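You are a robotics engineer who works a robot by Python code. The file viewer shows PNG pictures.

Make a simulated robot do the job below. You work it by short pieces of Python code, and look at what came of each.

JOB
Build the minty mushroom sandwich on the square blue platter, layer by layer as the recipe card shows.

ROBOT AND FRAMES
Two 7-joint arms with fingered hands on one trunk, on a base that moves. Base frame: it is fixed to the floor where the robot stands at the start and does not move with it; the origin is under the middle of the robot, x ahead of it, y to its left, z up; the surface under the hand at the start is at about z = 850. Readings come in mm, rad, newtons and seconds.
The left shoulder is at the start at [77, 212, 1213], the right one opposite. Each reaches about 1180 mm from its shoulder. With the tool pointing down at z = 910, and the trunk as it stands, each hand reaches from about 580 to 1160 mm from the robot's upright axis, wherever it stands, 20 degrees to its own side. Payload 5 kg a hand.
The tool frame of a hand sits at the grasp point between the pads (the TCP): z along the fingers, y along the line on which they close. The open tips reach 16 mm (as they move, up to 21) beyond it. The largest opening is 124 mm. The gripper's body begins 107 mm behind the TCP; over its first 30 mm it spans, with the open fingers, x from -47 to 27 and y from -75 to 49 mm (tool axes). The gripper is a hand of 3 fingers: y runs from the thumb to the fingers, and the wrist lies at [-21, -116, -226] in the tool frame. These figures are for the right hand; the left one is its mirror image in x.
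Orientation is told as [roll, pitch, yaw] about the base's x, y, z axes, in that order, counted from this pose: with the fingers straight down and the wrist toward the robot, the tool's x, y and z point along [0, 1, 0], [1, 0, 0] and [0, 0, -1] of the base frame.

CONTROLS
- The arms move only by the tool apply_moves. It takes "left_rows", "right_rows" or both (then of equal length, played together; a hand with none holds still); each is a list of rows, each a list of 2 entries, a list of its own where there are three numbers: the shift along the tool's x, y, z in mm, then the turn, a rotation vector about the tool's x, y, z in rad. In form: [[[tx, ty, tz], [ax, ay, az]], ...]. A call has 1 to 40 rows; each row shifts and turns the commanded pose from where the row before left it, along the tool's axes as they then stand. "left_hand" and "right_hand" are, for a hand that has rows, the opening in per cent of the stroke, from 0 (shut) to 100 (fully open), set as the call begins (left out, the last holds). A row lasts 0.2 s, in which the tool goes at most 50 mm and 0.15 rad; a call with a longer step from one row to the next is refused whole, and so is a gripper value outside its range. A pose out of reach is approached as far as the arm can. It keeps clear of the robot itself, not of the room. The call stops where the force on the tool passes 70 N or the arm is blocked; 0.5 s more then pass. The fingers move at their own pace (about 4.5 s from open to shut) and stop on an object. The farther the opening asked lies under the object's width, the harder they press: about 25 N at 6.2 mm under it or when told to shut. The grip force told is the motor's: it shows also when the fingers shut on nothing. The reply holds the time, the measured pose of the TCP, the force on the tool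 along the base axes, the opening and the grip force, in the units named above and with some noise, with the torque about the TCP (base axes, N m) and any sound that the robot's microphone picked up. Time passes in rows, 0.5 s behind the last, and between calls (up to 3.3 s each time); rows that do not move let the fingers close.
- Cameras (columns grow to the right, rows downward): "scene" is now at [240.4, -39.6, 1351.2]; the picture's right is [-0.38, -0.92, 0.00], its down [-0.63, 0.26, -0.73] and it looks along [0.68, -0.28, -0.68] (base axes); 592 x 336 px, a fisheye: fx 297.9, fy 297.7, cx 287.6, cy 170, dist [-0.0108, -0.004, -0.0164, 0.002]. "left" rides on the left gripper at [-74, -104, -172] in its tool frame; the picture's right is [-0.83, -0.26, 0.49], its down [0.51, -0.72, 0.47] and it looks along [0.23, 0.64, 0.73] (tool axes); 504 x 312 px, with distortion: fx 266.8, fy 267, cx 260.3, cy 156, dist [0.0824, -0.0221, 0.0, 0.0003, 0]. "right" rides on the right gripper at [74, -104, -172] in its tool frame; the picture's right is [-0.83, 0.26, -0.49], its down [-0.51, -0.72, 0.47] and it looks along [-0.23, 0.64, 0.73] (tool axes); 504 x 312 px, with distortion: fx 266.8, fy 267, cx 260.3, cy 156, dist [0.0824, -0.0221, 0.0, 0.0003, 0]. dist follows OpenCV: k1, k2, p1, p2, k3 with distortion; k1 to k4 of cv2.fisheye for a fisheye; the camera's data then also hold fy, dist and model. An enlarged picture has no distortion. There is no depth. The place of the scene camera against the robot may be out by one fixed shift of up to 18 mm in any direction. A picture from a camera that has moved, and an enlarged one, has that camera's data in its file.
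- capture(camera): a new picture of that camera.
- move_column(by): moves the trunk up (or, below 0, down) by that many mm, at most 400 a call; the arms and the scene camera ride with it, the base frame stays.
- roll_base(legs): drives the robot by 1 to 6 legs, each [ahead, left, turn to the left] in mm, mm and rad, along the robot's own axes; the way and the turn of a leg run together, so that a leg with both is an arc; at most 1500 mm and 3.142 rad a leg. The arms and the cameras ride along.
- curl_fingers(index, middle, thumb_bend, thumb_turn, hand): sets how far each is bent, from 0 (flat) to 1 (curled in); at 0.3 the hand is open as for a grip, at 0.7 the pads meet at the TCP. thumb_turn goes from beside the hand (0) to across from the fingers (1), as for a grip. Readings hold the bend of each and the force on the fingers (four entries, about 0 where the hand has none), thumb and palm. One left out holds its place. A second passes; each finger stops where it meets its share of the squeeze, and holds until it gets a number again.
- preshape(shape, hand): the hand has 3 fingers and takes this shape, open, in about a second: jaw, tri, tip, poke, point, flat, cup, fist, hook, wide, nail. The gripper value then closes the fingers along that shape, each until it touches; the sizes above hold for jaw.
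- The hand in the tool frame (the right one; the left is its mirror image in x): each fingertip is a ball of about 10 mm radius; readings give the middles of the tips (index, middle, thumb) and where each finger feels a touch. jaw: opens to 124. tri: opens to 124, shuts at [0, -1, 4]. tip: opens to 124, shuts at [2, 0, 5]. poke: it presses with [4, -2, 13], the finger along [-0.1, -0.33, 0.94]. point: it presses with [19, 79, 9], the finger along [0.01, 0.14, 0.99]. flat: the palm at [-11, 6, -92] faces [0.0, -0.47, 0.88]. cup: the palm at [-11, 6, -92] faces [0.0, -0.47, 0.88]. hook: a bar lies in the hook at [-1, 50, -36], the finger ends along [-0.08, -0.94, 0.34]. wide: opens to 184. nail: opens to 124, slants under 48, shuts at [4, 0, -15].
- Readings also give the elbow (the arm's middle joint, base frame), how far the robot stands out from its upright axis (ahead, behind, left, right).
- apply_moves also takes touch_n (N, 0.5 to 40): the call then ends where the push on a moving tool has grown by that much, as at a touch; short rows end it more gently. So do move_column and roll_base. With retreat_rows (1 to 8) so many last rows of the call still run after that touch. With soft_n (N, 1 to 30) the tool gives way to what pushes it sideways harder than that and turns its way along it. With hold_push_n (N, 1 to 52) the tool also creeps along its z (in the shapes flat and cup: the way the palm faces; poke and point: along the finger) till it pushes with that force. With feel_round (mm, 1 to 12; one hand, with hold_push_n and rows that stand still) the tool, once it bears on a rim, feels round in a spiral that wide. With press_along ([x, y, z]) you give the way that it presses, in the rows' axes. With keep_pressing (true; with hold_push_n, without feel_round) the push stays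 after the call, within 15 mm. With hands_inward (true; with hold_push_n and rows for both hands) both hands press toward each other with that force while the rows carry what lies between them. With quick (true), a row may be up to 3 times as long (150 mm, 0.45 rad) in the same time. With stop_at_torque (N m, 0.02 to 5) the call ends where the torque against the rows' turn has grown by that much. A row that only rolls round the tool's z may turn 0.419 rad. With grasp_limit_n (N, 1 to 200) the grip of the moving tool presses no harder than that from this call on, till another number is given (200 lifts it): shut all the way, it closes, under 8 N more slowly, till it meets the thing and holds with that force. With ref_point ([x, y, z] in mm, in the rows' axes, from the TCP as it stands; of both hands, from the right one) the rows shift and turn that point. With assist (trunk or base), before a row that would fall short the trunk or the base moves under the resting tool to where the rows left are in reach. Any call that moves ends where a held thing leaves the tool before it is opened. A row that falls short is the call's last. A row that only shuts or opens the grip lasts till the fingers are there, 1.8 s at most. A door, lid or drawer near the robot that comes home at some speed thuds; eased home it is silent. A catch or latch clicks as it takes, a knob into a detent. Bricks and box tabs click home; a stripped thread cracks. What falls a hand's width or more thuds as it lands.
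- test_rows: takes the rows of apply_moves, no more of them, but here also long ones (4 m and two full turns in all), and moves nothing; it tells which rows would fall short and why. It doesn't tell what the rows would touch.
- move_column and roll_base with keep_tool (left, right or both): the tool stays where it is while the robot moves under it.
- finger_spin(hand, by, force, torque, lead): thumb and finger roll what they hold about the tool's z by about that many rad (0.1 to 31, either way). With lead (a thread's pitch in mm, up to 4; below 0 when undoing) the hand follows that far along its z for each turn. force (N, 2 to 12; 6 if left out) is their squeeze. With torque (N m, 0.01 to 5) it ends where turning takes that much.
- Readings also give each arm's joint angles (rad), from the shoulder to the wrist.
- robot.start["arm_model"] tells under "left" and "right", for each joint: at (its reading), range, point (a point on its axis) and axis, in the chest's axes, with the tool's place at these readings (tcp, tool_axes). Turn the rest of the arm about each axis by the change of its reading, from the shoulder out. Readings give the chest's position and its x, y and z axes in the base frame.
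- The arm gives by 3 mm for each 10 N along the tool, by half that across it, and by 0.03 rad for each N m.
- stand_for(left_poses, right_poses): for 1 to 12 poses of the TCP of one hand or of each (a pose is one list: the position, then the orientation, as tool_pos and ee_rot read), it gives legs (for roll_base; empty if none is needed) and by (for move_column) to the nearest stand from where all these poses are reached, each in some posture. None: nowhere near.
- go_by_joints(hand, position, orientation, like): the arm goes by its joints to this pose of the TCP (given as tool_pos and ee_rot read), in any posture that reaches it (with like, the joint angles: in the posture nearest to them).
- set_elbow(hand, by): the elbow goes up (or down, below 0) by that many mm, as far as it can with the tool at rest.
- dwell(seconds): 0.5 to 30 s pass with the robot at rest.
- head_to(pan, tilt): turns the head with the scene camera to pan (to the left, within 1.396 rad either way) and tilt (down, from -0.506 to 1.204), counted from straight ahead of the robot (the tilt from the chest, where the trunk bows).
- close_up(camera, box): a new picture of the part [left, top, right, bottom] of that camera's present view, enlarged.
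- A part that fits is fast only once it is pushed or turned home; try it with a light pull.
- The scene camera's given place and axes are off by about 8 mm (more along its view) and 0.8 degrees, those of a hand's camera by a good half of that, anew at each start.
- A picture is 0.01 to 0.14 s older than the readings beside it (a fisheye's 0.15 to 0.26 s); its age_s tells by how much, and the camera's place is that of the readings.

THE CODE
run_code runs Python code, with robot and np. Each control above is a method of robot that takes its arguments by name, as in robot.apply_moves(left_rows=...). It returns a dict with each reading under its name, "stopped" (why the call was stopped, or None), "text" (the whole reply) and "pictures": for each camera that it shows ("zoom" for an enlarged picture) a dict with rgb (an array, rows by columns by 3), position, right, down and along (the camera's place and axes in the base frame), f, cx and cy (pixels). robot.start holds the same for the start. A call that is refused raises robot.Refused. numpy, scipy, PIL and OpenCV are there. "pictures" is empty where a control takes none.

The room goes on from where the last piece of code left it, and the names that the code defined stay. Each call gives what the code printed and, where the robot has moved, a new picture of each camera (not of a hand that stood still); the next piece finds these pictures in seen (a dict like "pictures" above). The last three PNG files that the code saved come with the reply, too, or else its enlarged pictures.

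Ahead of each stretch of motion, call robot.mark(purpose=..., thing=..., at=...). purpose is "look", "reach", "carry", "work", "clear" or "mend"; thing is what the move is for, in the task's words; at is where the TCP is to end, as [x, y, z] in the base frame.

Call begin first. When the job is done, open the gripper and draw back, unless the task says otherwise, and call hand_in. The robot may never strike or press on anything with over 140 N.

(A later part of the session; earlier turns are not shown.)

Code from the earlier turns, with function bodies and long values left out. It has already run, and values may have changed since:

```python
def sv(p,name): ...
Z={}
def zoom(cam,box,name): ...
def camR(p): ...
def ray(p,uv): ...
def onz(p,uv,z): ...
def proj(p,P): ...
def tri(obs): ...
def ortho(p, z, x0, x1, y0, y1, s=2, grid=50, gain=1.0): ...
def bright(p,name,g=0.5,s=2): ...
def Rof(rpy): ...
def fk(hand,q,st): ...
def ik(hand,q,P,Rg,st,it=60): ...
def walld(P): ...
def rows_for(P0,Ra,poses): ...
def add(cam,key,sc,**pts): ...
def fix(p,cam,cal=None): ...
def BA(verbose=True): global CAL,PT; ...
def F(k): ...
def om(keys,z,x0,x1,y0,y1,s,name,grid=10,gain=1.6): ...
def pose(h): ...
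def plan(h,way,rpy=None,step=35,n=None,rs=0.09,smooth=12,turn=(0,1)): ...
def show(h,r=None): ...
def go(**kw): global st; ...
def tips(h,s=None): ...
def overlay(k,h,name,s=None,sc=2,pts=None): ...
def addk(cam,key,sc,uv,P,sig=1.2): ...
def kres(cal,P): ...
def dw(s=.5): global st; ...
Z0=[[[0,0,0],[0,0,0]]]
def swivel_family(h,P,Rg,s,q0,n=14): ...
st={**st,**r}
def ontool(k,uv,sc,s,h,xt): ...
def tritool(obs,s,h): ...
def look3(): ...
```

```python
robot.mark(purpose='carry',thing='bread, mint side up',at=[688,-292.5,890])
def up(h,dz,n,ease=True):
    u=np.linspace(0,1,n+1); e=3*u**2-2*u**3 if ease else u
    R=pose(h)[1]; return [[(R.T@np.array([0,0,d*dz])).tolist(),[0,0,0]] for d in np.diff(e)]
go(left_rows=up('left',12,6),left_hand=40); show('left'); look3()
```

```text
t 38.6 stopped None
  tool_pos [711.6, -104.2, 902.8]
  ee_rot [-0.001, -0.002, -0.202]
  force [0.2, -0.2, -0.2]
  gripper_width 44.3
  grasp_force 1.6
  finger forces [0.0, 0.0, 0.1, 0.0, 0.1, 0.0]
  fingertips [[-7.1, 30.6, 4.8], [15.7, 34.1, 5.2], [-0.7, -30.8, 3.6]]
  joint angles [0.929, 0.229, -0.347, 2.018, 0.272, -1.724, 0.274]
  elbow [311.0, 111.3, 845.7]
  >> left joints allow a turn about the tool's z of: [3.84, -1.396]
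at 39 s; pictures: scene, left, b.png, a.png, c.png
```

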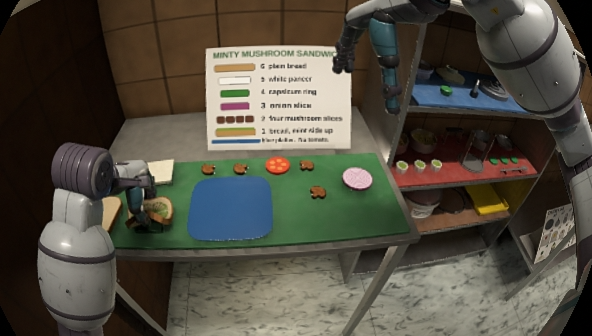

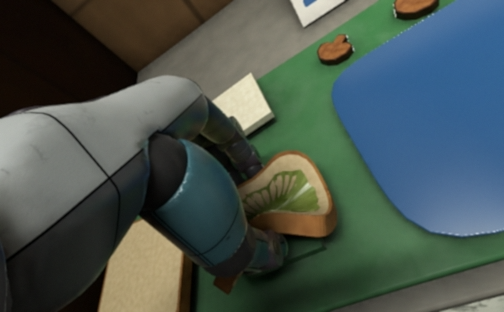

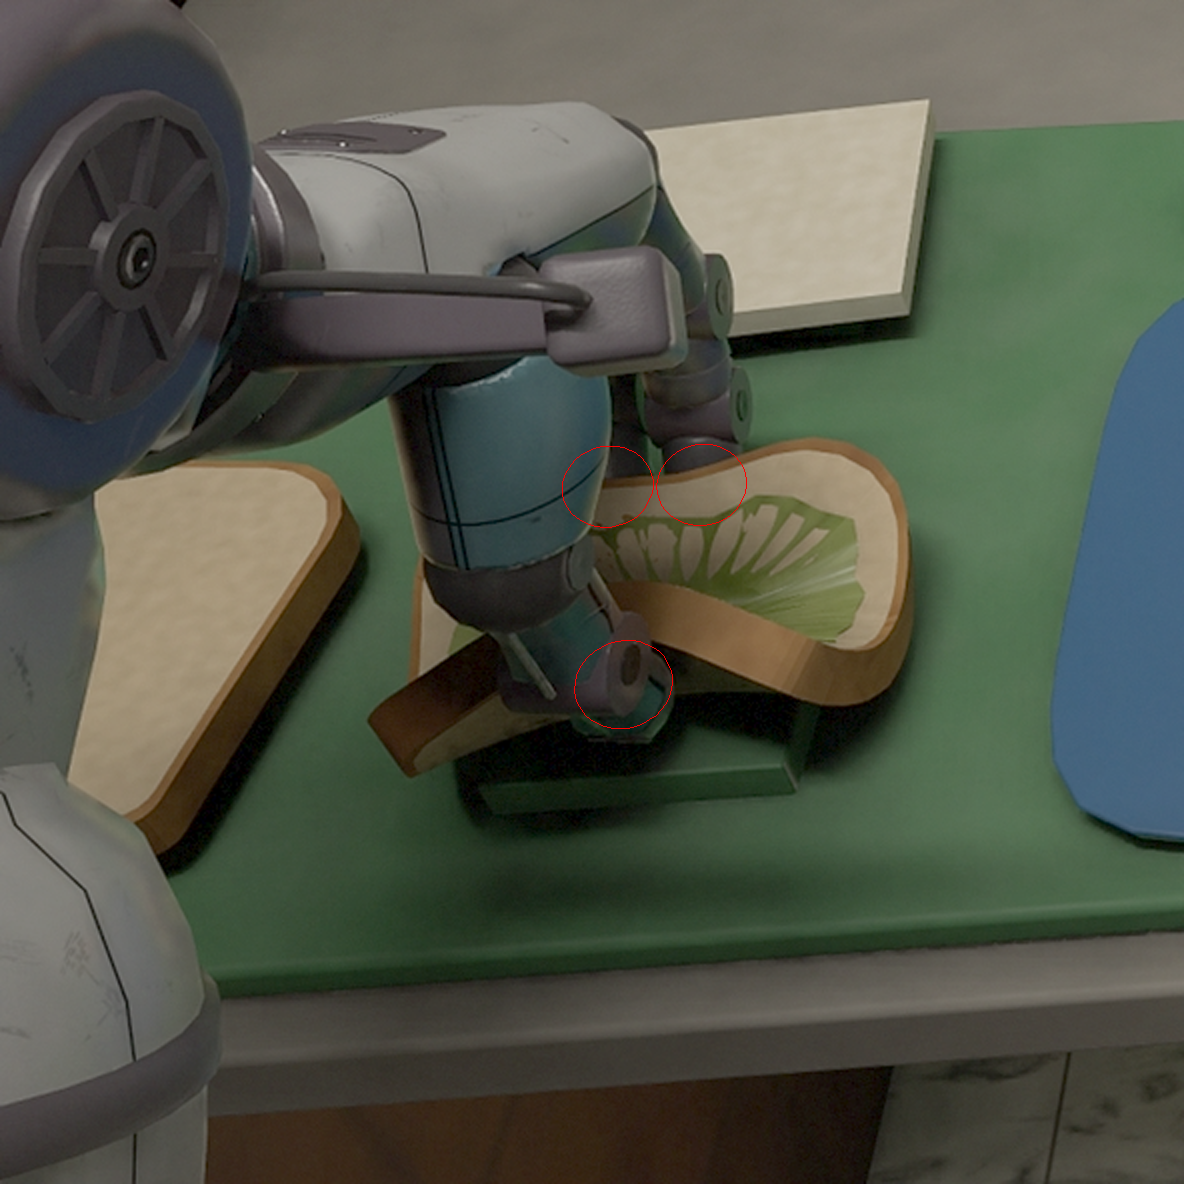

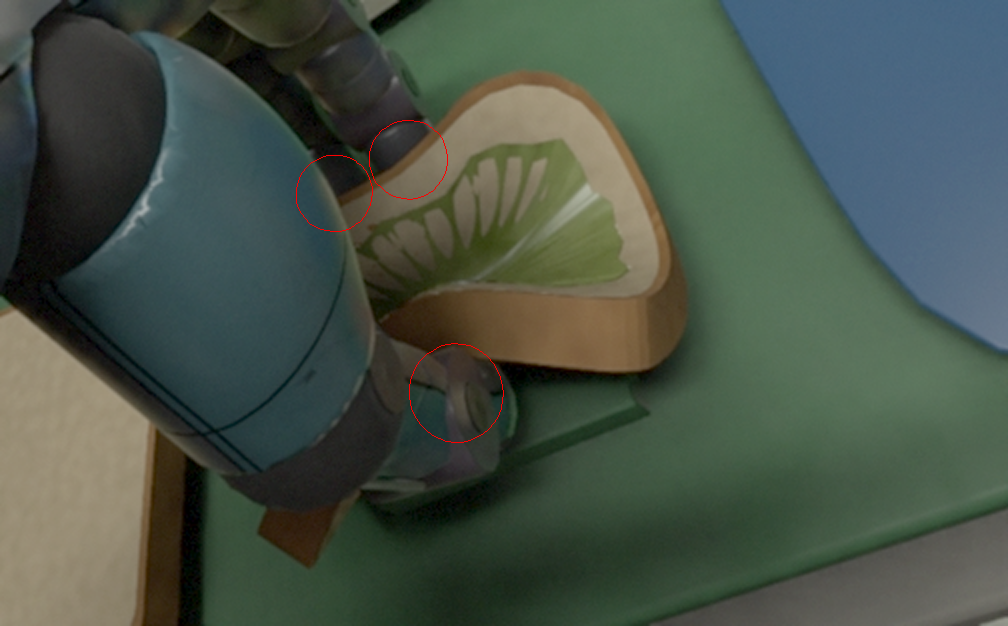

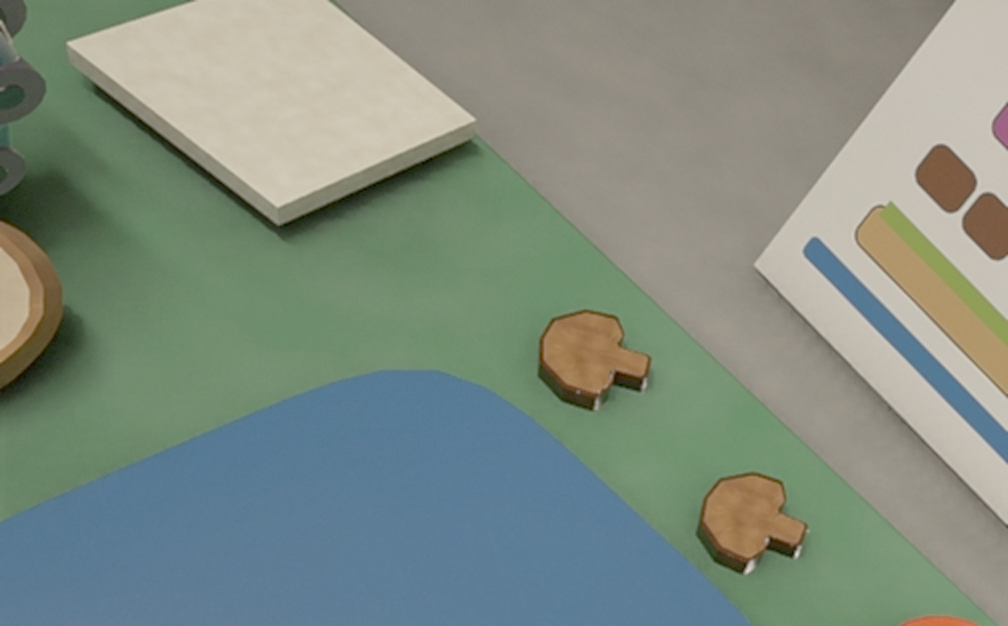

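```python
go(left_rows=up('left',16,5)); show('left'); look3()
```

```text
t 40.1 stopped None
  tool_pos [712.4, -102.9, 919.6]
  ee_rot [-0.001, -0.002, -0.202]
  force [0.5, 0.3, -0.2]
  gripper_width 40.7
  grasp_force 0.7
  finger forces [0.1, 0.0, 0.0, 0.0, 0.1, 0.1]
  fingertips [[-8.6, 29.9, 5.7], [16.0, 31.2, 4.7], [-0.6, -32.4, 4.2]]
  joint angles [0.953, 0.225, -0.344, 2.026, 0.279, -1.758, 0.276]
  elbow [319.9, 114.4, 849.4]
  >> left joints allow a turn about the tool's z of: [3.84, -1.396]
at 40 s; pictures: scene, left, b.png, a.png, c.png
```

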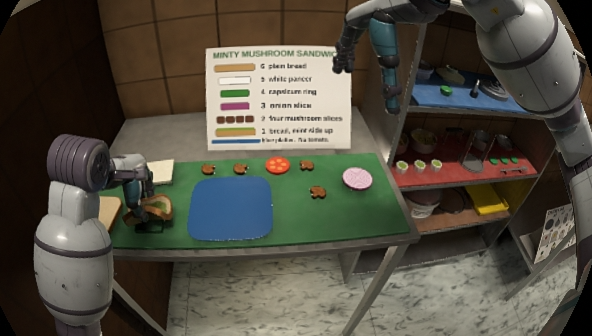

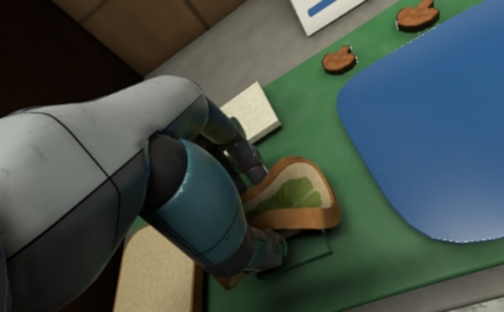

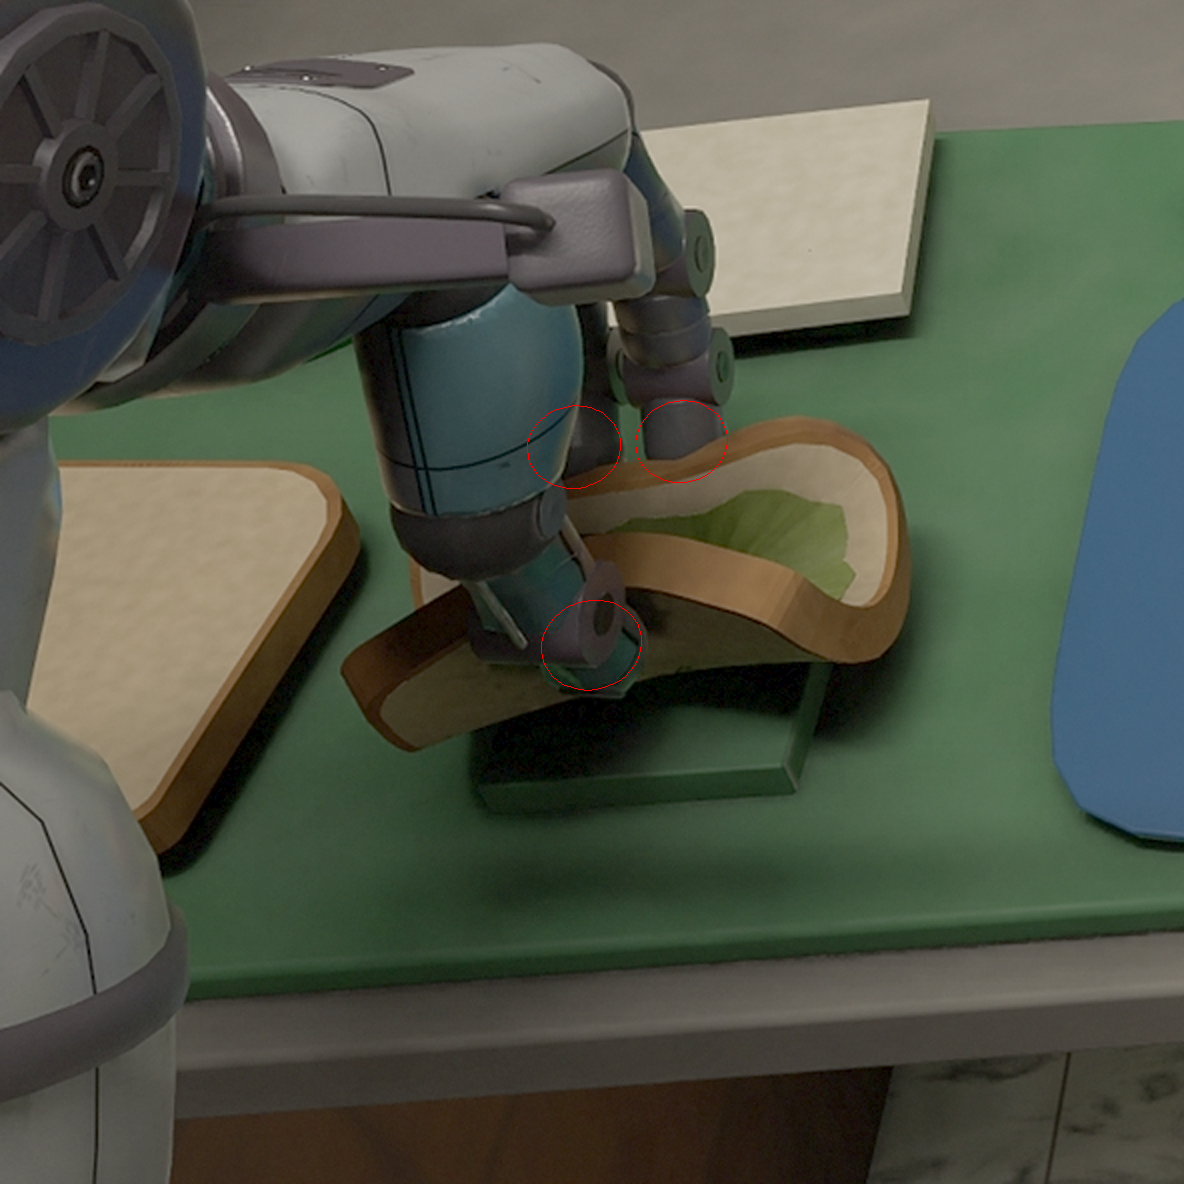

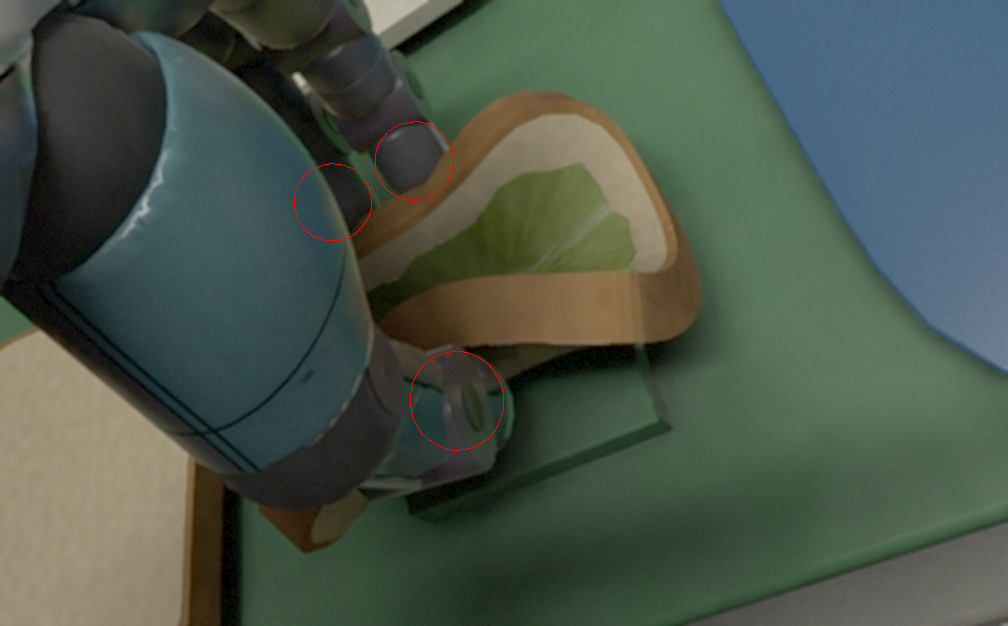

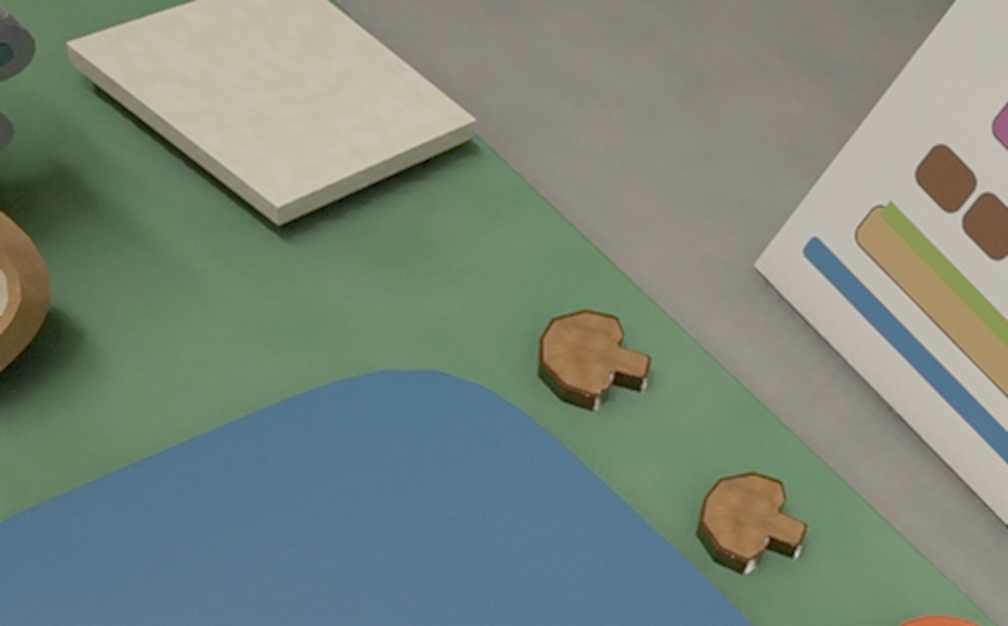

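```python
robot.mark(purpose='mend',thing='bread, mint side up (pinch both edges)',at=[712,-103,907])
go(left_rows=up('left',-13,4)); show('left'); look3()
```

```text
t 41.3 stopped None
  tool_pos [713.1, -103.5, 905.7]
  ee_rot [-0.001, -0.002, -0.202]
  force [-0.5, -0.2, -0.6]
  gripper_width 39.0
  grasp_force 0.6
  finger forces [0.1, 0.0, 0.0, 0.0, 0.0, 0.0]
  fingertips [[-8.8, 28.8, 5.2], [15.9, 30.5, 5.3], [-0.2, -30.7, 3.1]]
  joint angles [0.934, 0.227, -0.347, 2.019, 0.274, -1.731, 0.274]
  elbow [314.2, 112.9, 841.5]
  >> left joints allow a turn about the tool's z of: [3.84, -1.396]
at 41 s; pictures: scene, left, b.png, a.png, c.png
```

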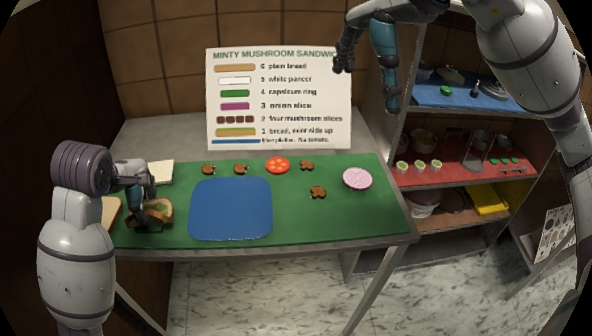

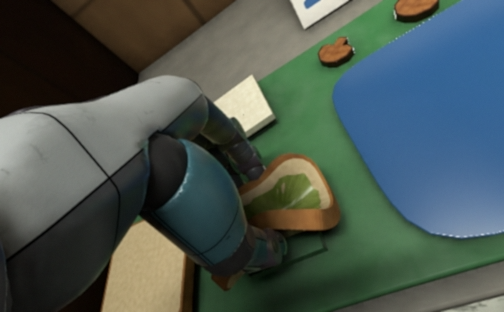

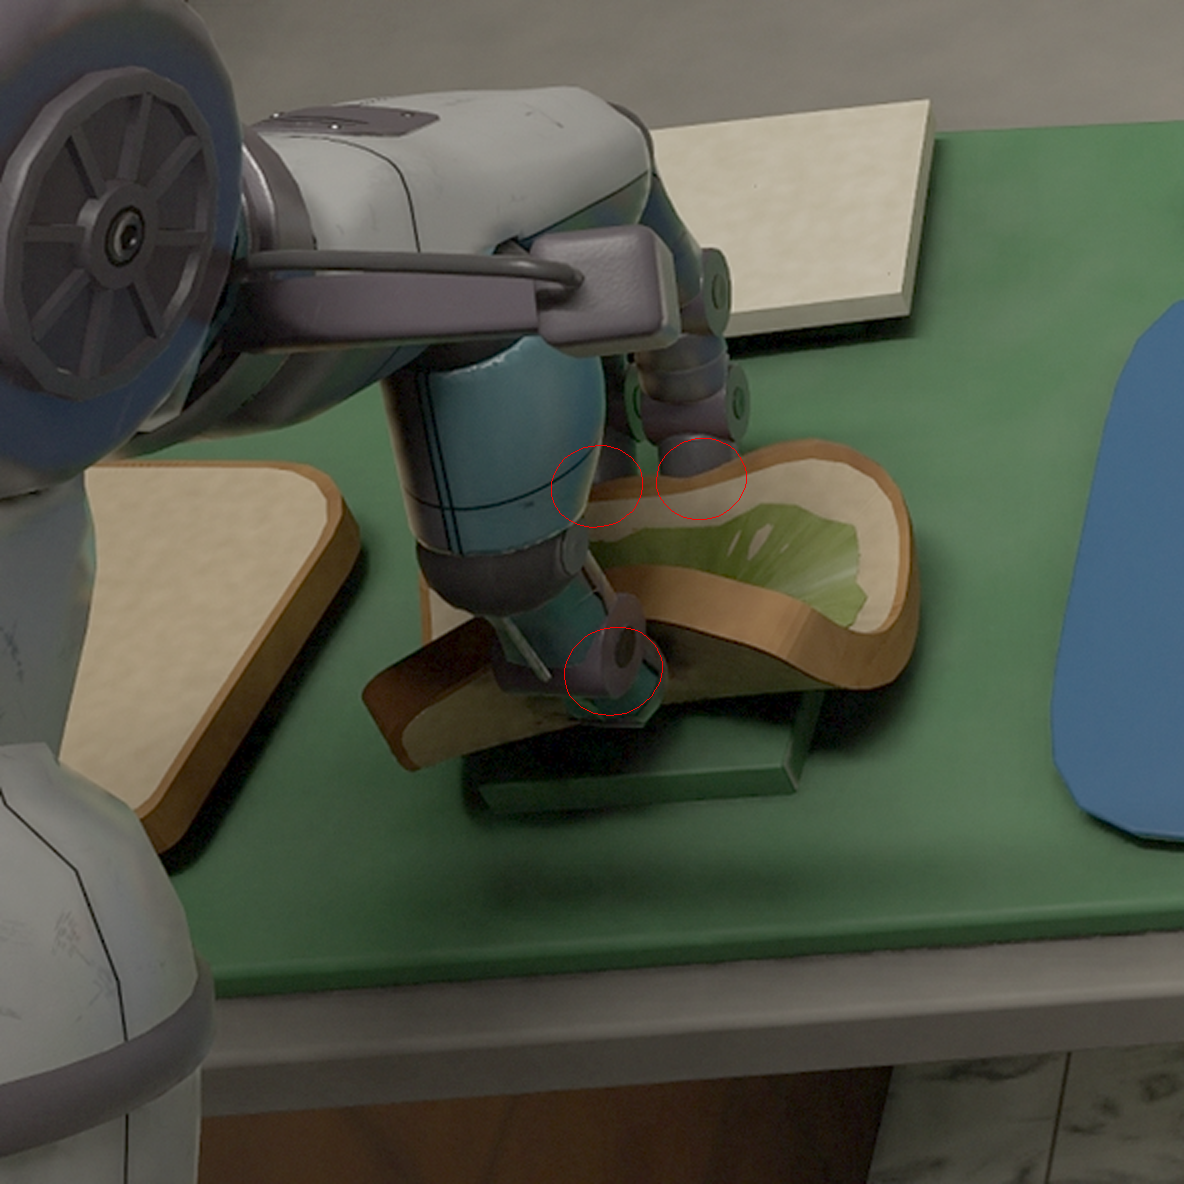

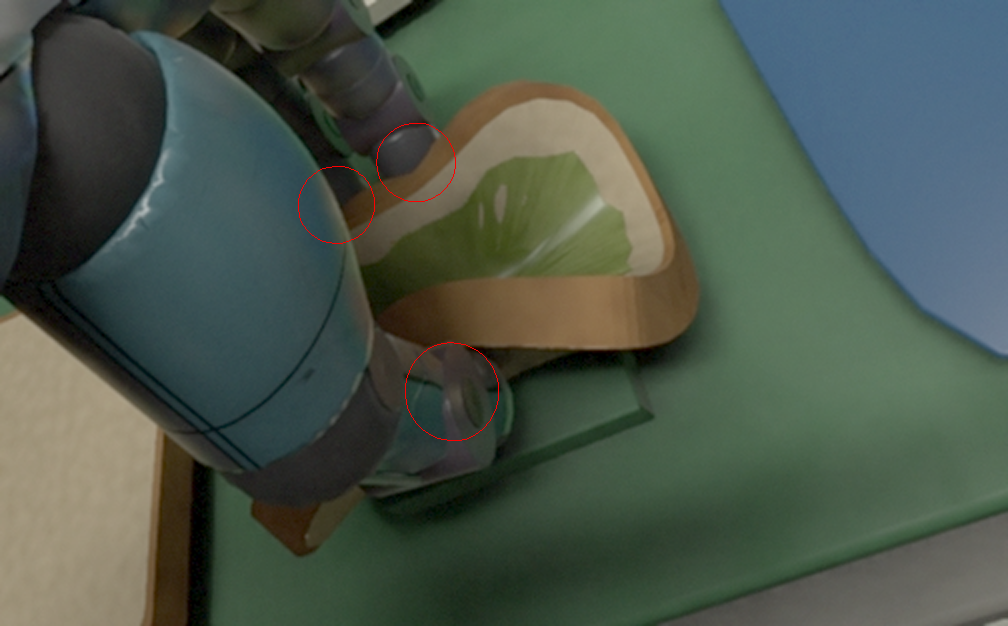

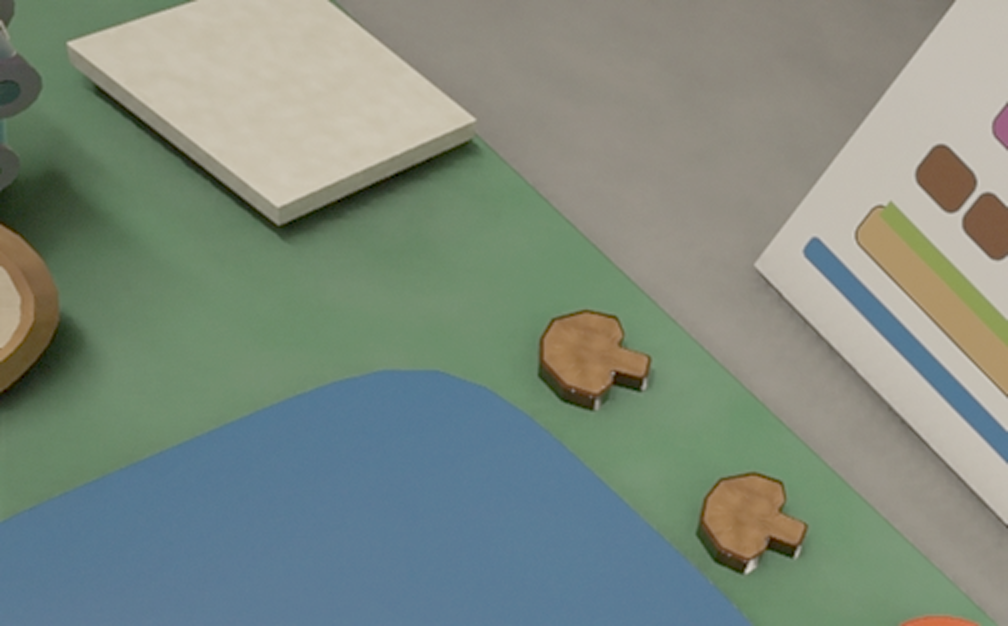

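```python
go(left_rows=up('left',-4,3)+Z0*3,left_hand=12,grasp_limit_n=4); show('left'); look3()
```

```text
t 42.7 stopped None
  tool_pos [711.0, -102.8, 902.6]
  ee_rot [-0.001, -0.002, -0.202]
  force [0.3, 0.3, 0.8]
  gripper_width 33.8
  grasp_force 3.5
  finger forces [0.0, 0.0, 0.0, 0.0, 0.0, 0.1]
  fingertips [[-7.9, 23.8, 4.6], [16.2, 25.4, 5.1], [-0.2, -23.9, 2.8]]
  joint angles [0.927, 0.229, -0.349, 2.021, 0.271, -1.724, 0.274]
  elbow [310.8, 111.8, 842.0]
  >> left_mean force: [-0.1, 0.24, 0.69]
  >> right_mean force: [0.05, -0.25, 0.05]
  >> left joints allow a turn about the tool's z of: [3.84, -1.396]
at 43 s; pictures: scene, left, b.png, a.png, c.png
```

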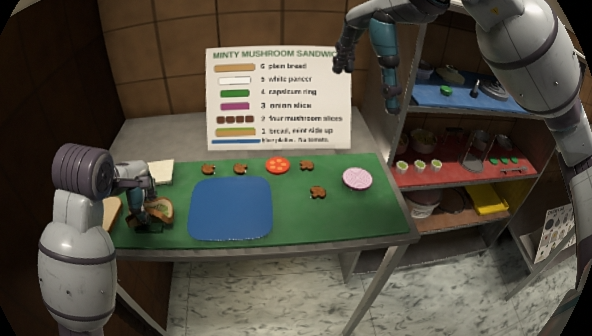

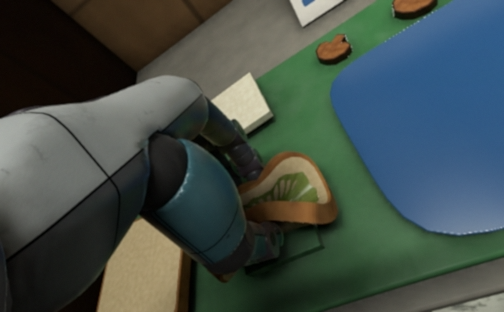

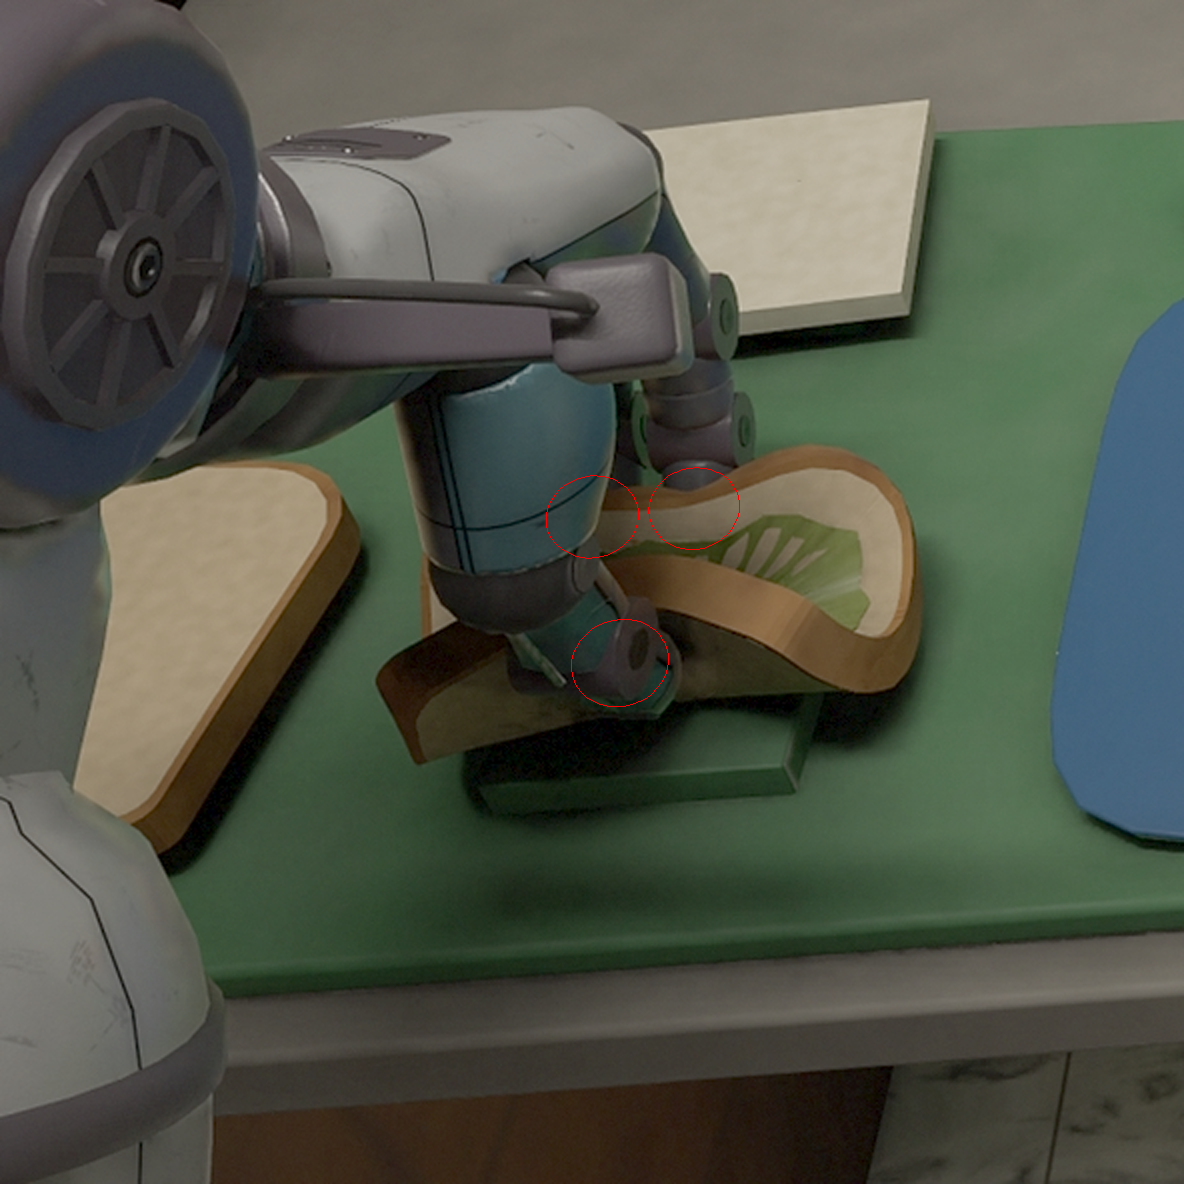

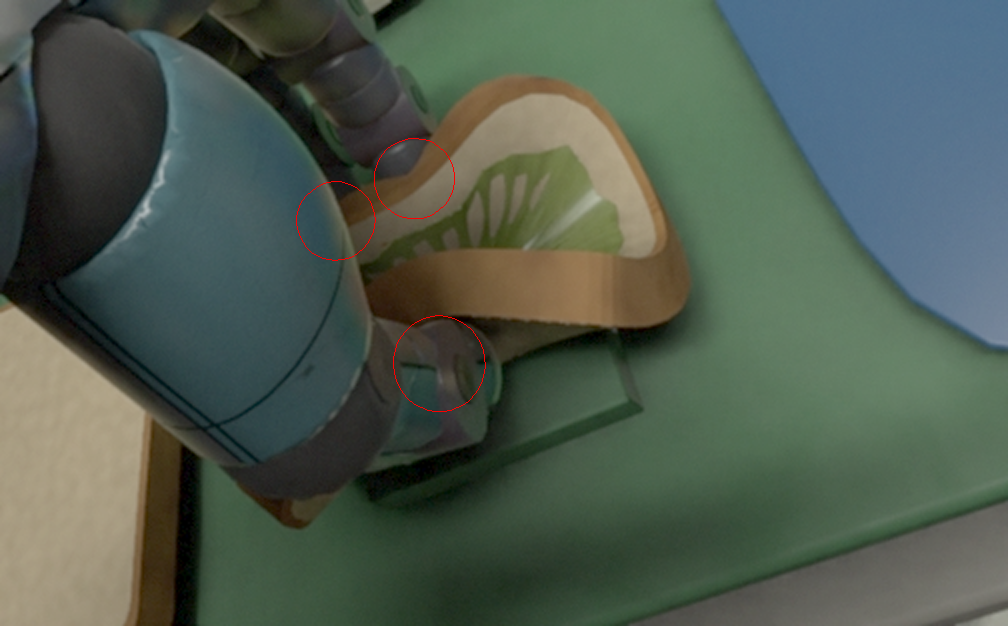

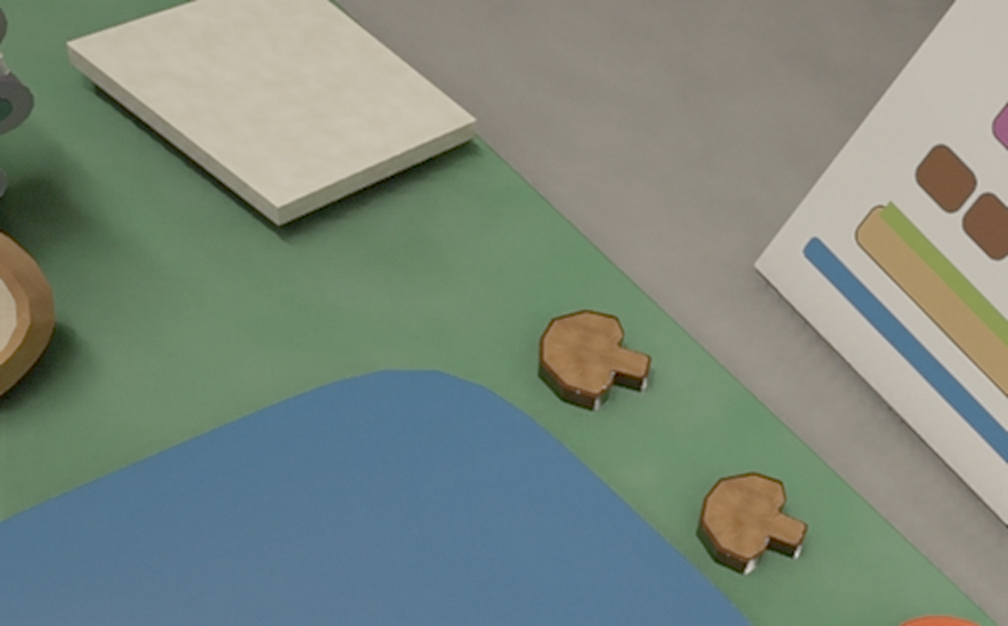

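```python
robot.mark(purpose='carry',thing='bread, mint side up',at=[688,-292.5,900])
r=robot.move_column(by=36,touch_n=20); st={**st,**r}; show('left'); print(walld(st['left_elbow']),st['chest position'])
zoom('left',[170,130,400,312],'l9_b'); zoom('scene',[100,170,200,265],'s9_a')
overlay('s9_a','left','b'); overlay('l9_b','left','a')
```

```text
t 45.4 stopped None
  tool_pos [712.4, -104.2, 938.1]
  ee_rot [-0.001, -0.002, -0.202]
  force [-0.4, -0.3, -1.4]
  gripper_width 23.8
  grasp_force 3.7
  finger forces [0.1, 0.1, 0.0, 0.0, 0.0, 0.1]
  fingertips [[-7.6, 19.7, 3.8], [16.4, 19.6, 4.1], [-1.2, -19.0, 1.7]]
  joint angles [0.873, 0.222, -0.346, 1.986, 0.269, -1.707, 0.262]
  elbow [303.5, 112.8, 883.4]
151.54665385501156 [40.9, -194.8, 1293.5]
at 45 s; pictures: scene, right, left, s9_a.png, b.png, a.png
```

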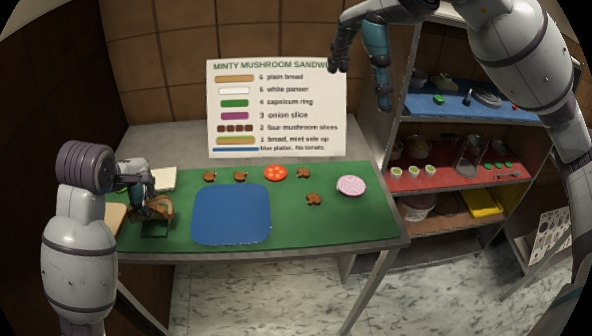

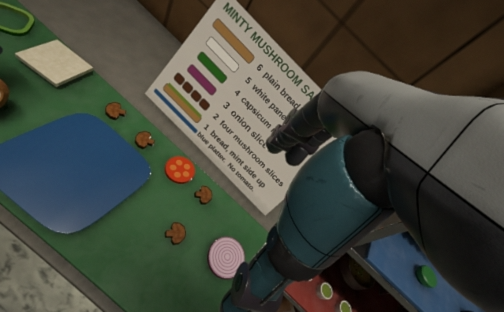

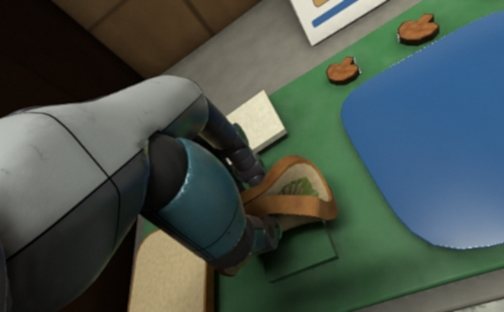

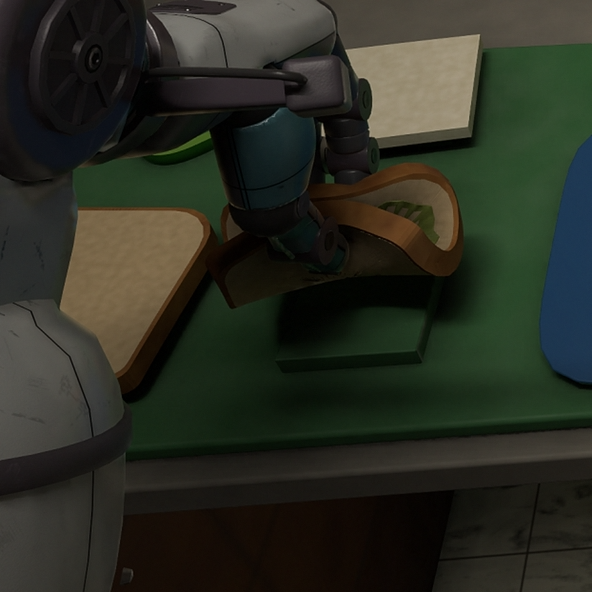

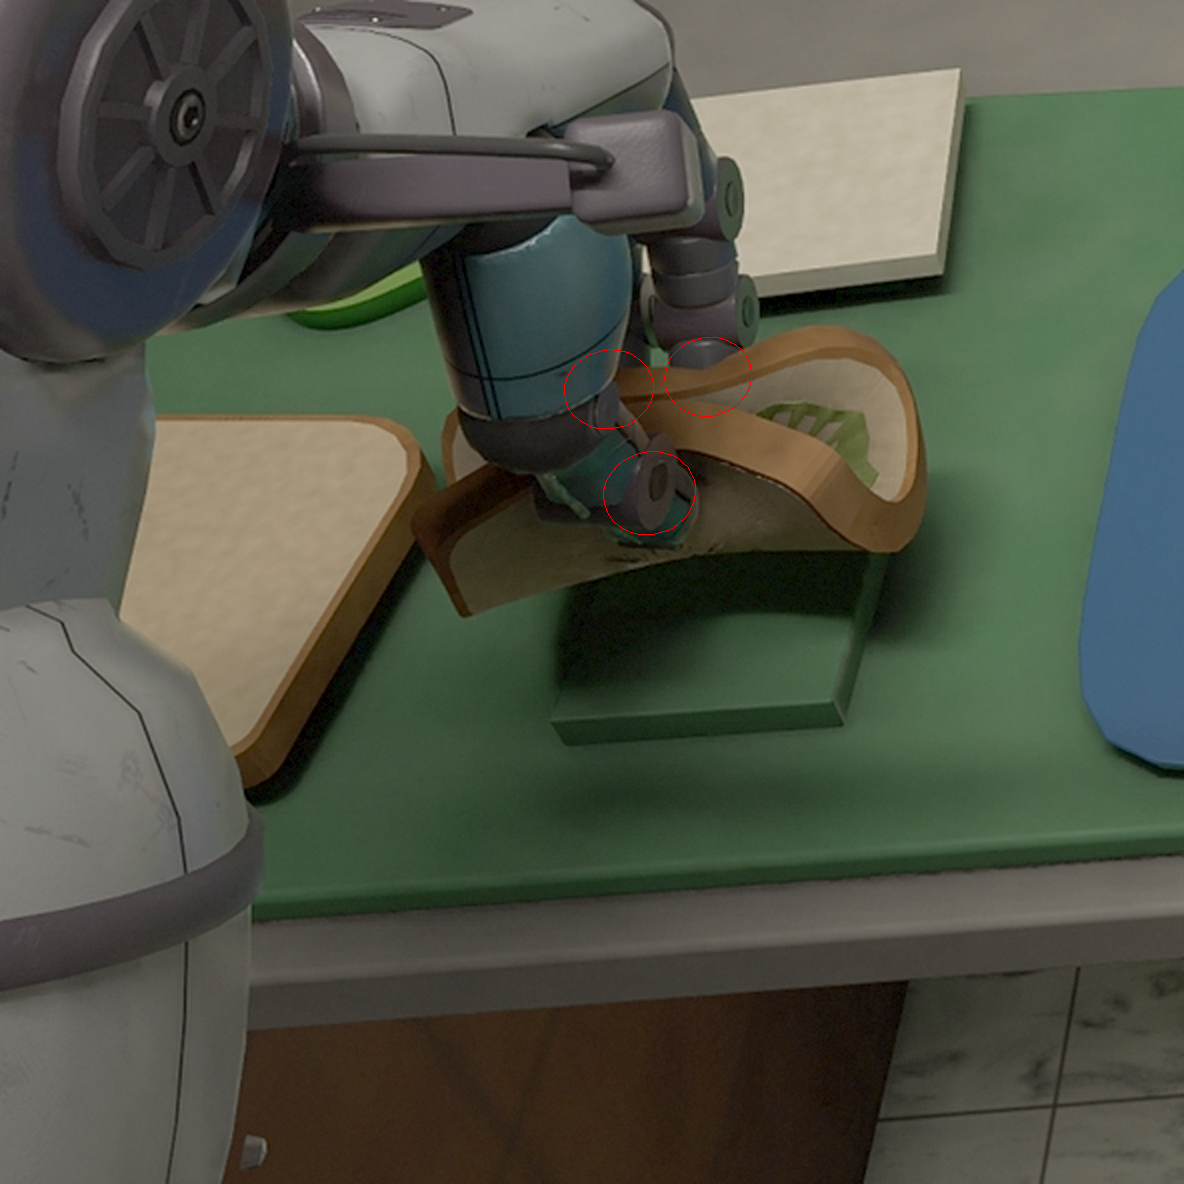

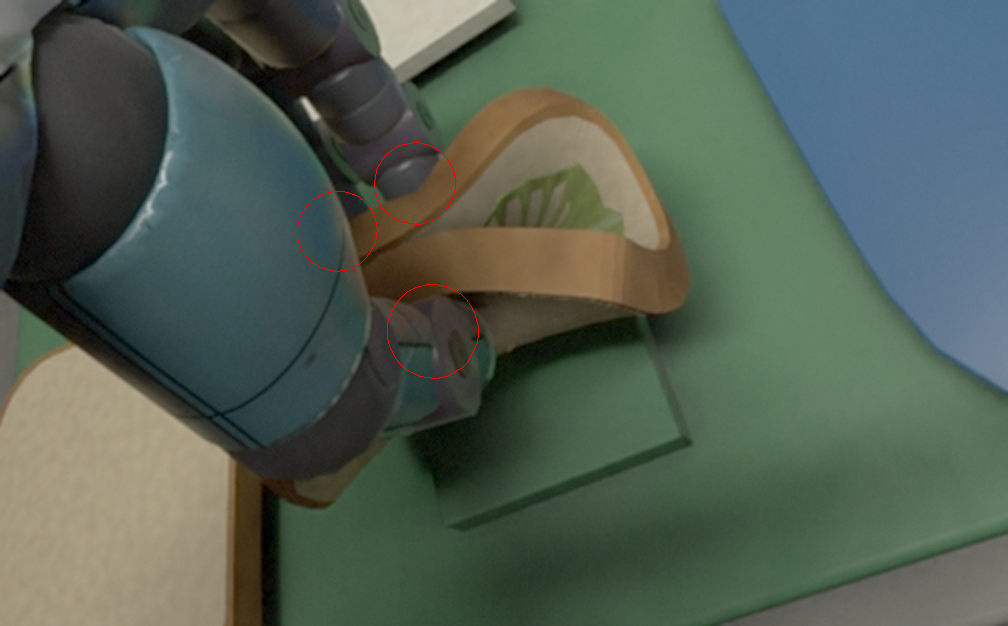

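```python
rows=plan('left',[[692,-270,937],[688.5,-292.5,922],[688.5,-292.5,905]],[0,0,-.26],n=13,smooth=10)
go(left_rows=rows); show('left'); print(walld(st['left_elbow']))
def look2(h='left',box=[175,165,290,255]):
    k=h[0]+'9_b'
    zoom(h,[170,130,400,312] if h=='left' else [120,130,350,312],k); zoom('scene',box,'s9_a')
    overlay('s9_a',h,'b'); overlay(k,h,'a')
look2()
```

```text
t 48.3 stopped None
  tool_pos [688.0, -291.5, 905.6]
  ee_rot [0.0, 0.008, -0.262]
  force [-0.2, 0.1, 0.2]
  gripper_width 23.8
  grasp_force 4.1
  finger forces [0.0, 0.1, 0.0, 0.0, 0.1, 0.0]
  fingertips [[-8.4, 18.5, 4.8], [16.4, 19.6, 4.1], [-1.2, -19.0, 1.7]]
  joint angles [1.075, 0.22, -0.848, 1.871, 0.291, -1.62, 0.681]
  elbow [375.1, 96.4, 934.8]
  >> left joints allow a turn about the tool's z of: [3.84, -0.698]
147.5687050620572
at 48 s; pictures: scene, left, s9_a.png, b.png, a.png
```

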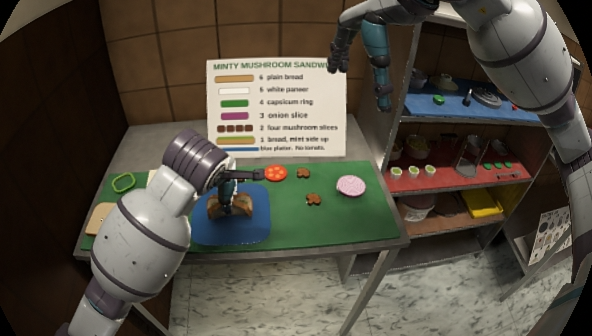

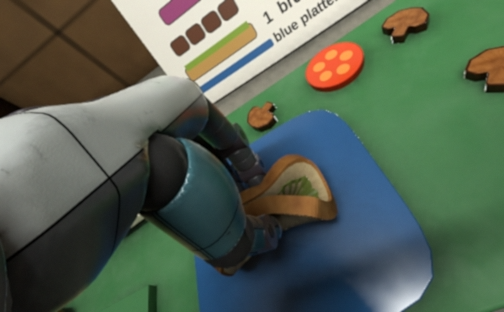

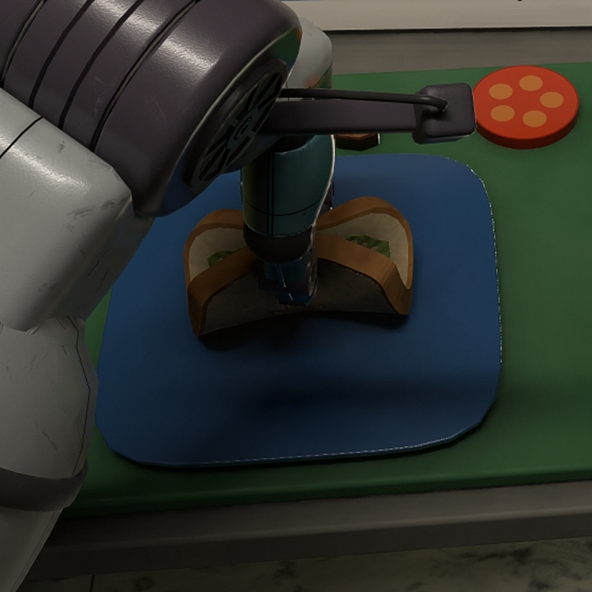

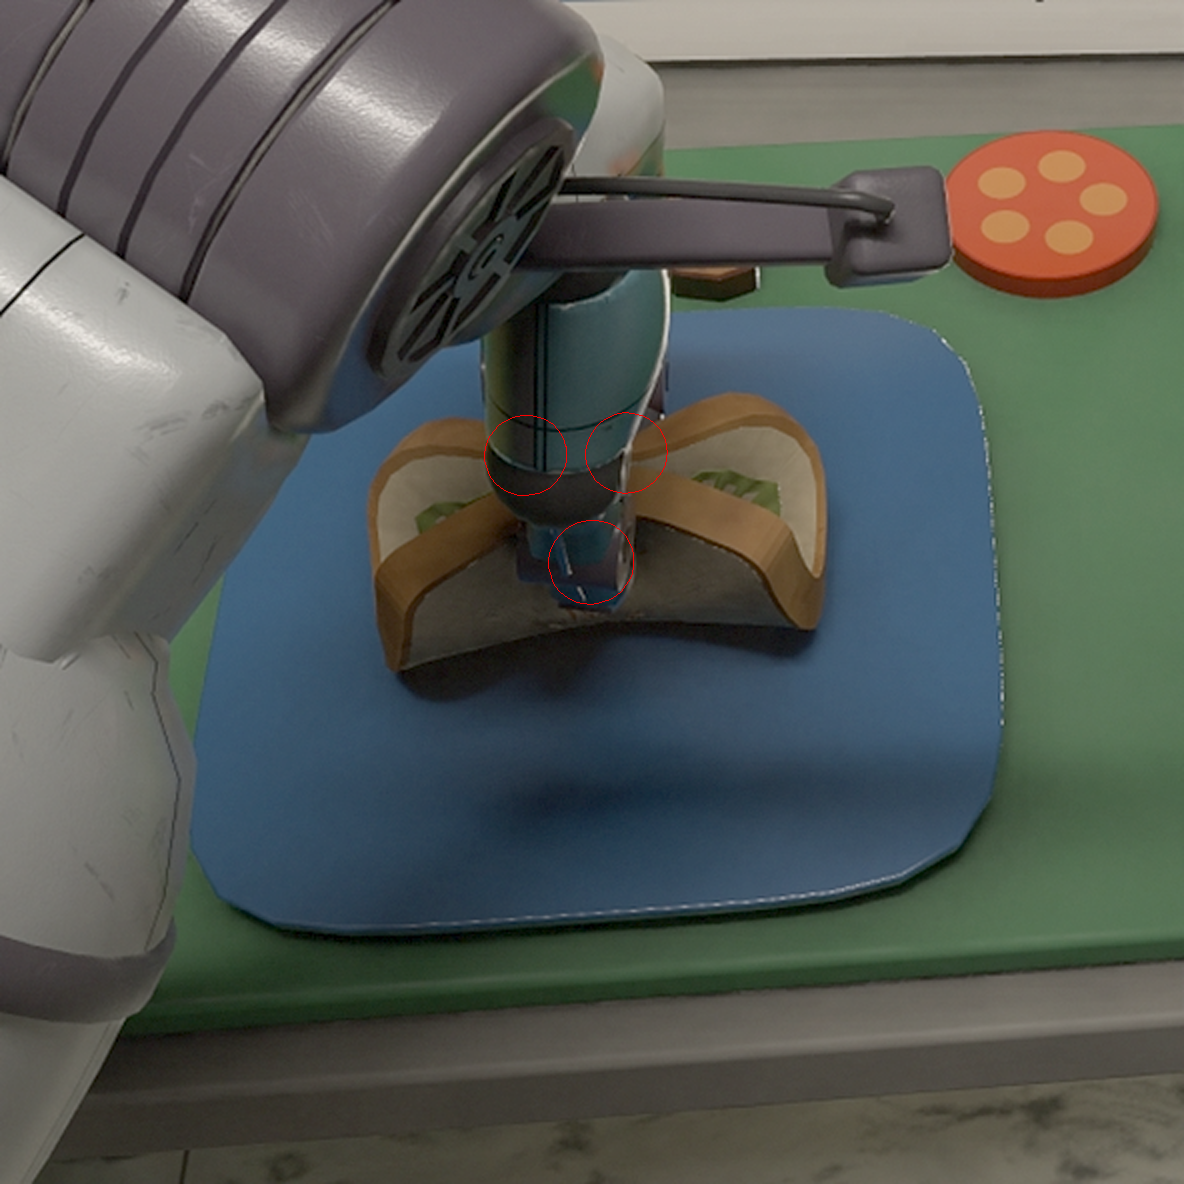

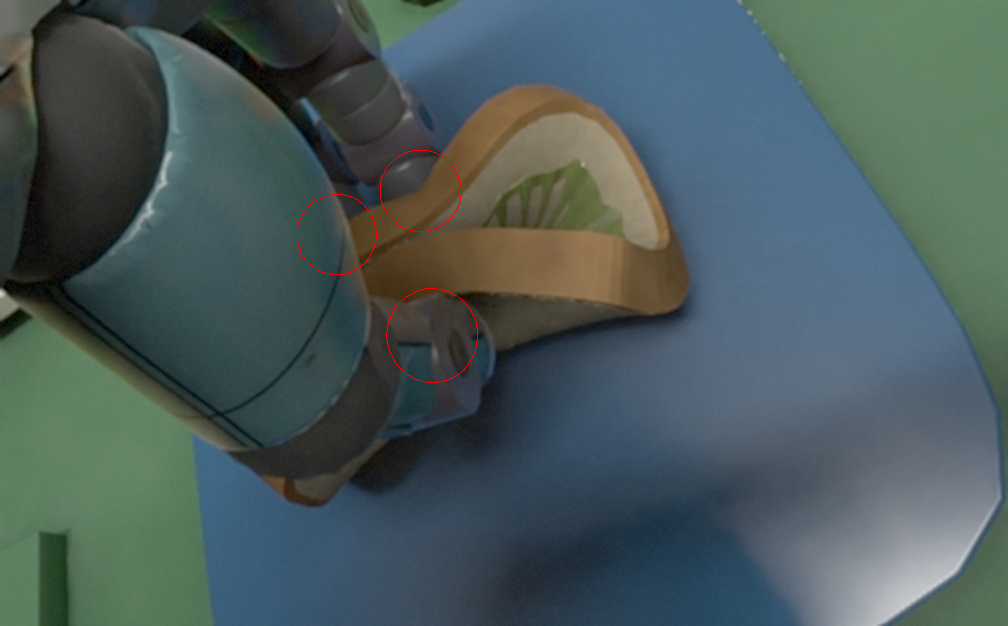

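```python
go(left_rows=up('left',-6,3))
robot.mark(purpose='clear',thing='bread, mint side up',at=[688,-292,899])
go(left_rows=Z0,left_hand=92); show('left')
look2()
```

```text
t 50.2 stopped None
  tool_pos [686.6, -289.8, 900.3]
  ee_rot [0.0, 0.008, -0.262]
  force [0.8, -1.0, 0.7]
  gripper_width 116.2
  grasp_force 0.1
  finger forces [0.1, 0.1, 0.0, 0.0, 0.0, 0.0]
  fingertips [[-8.9, 66.8, 5.0], [16.3, 67.2, 5.0], [-0.6, -67.5, 3.9]]
  joint angles [1.068, 0.223, -0.85, 1.868, 0.288, -1.606, 0.679]
  elbow [371.5, 98.0, 934.2]
  >> left_mean force: [0.03, -0.11, 0.63]
  >> right_mean force: [-0.06, 0.11, -0.04]
  >> left joints allow a turn about the tool's z of: [3.84, -0.698]
at 51 s; pictures: scene, left, s9_a.png, b.png, a.png
```

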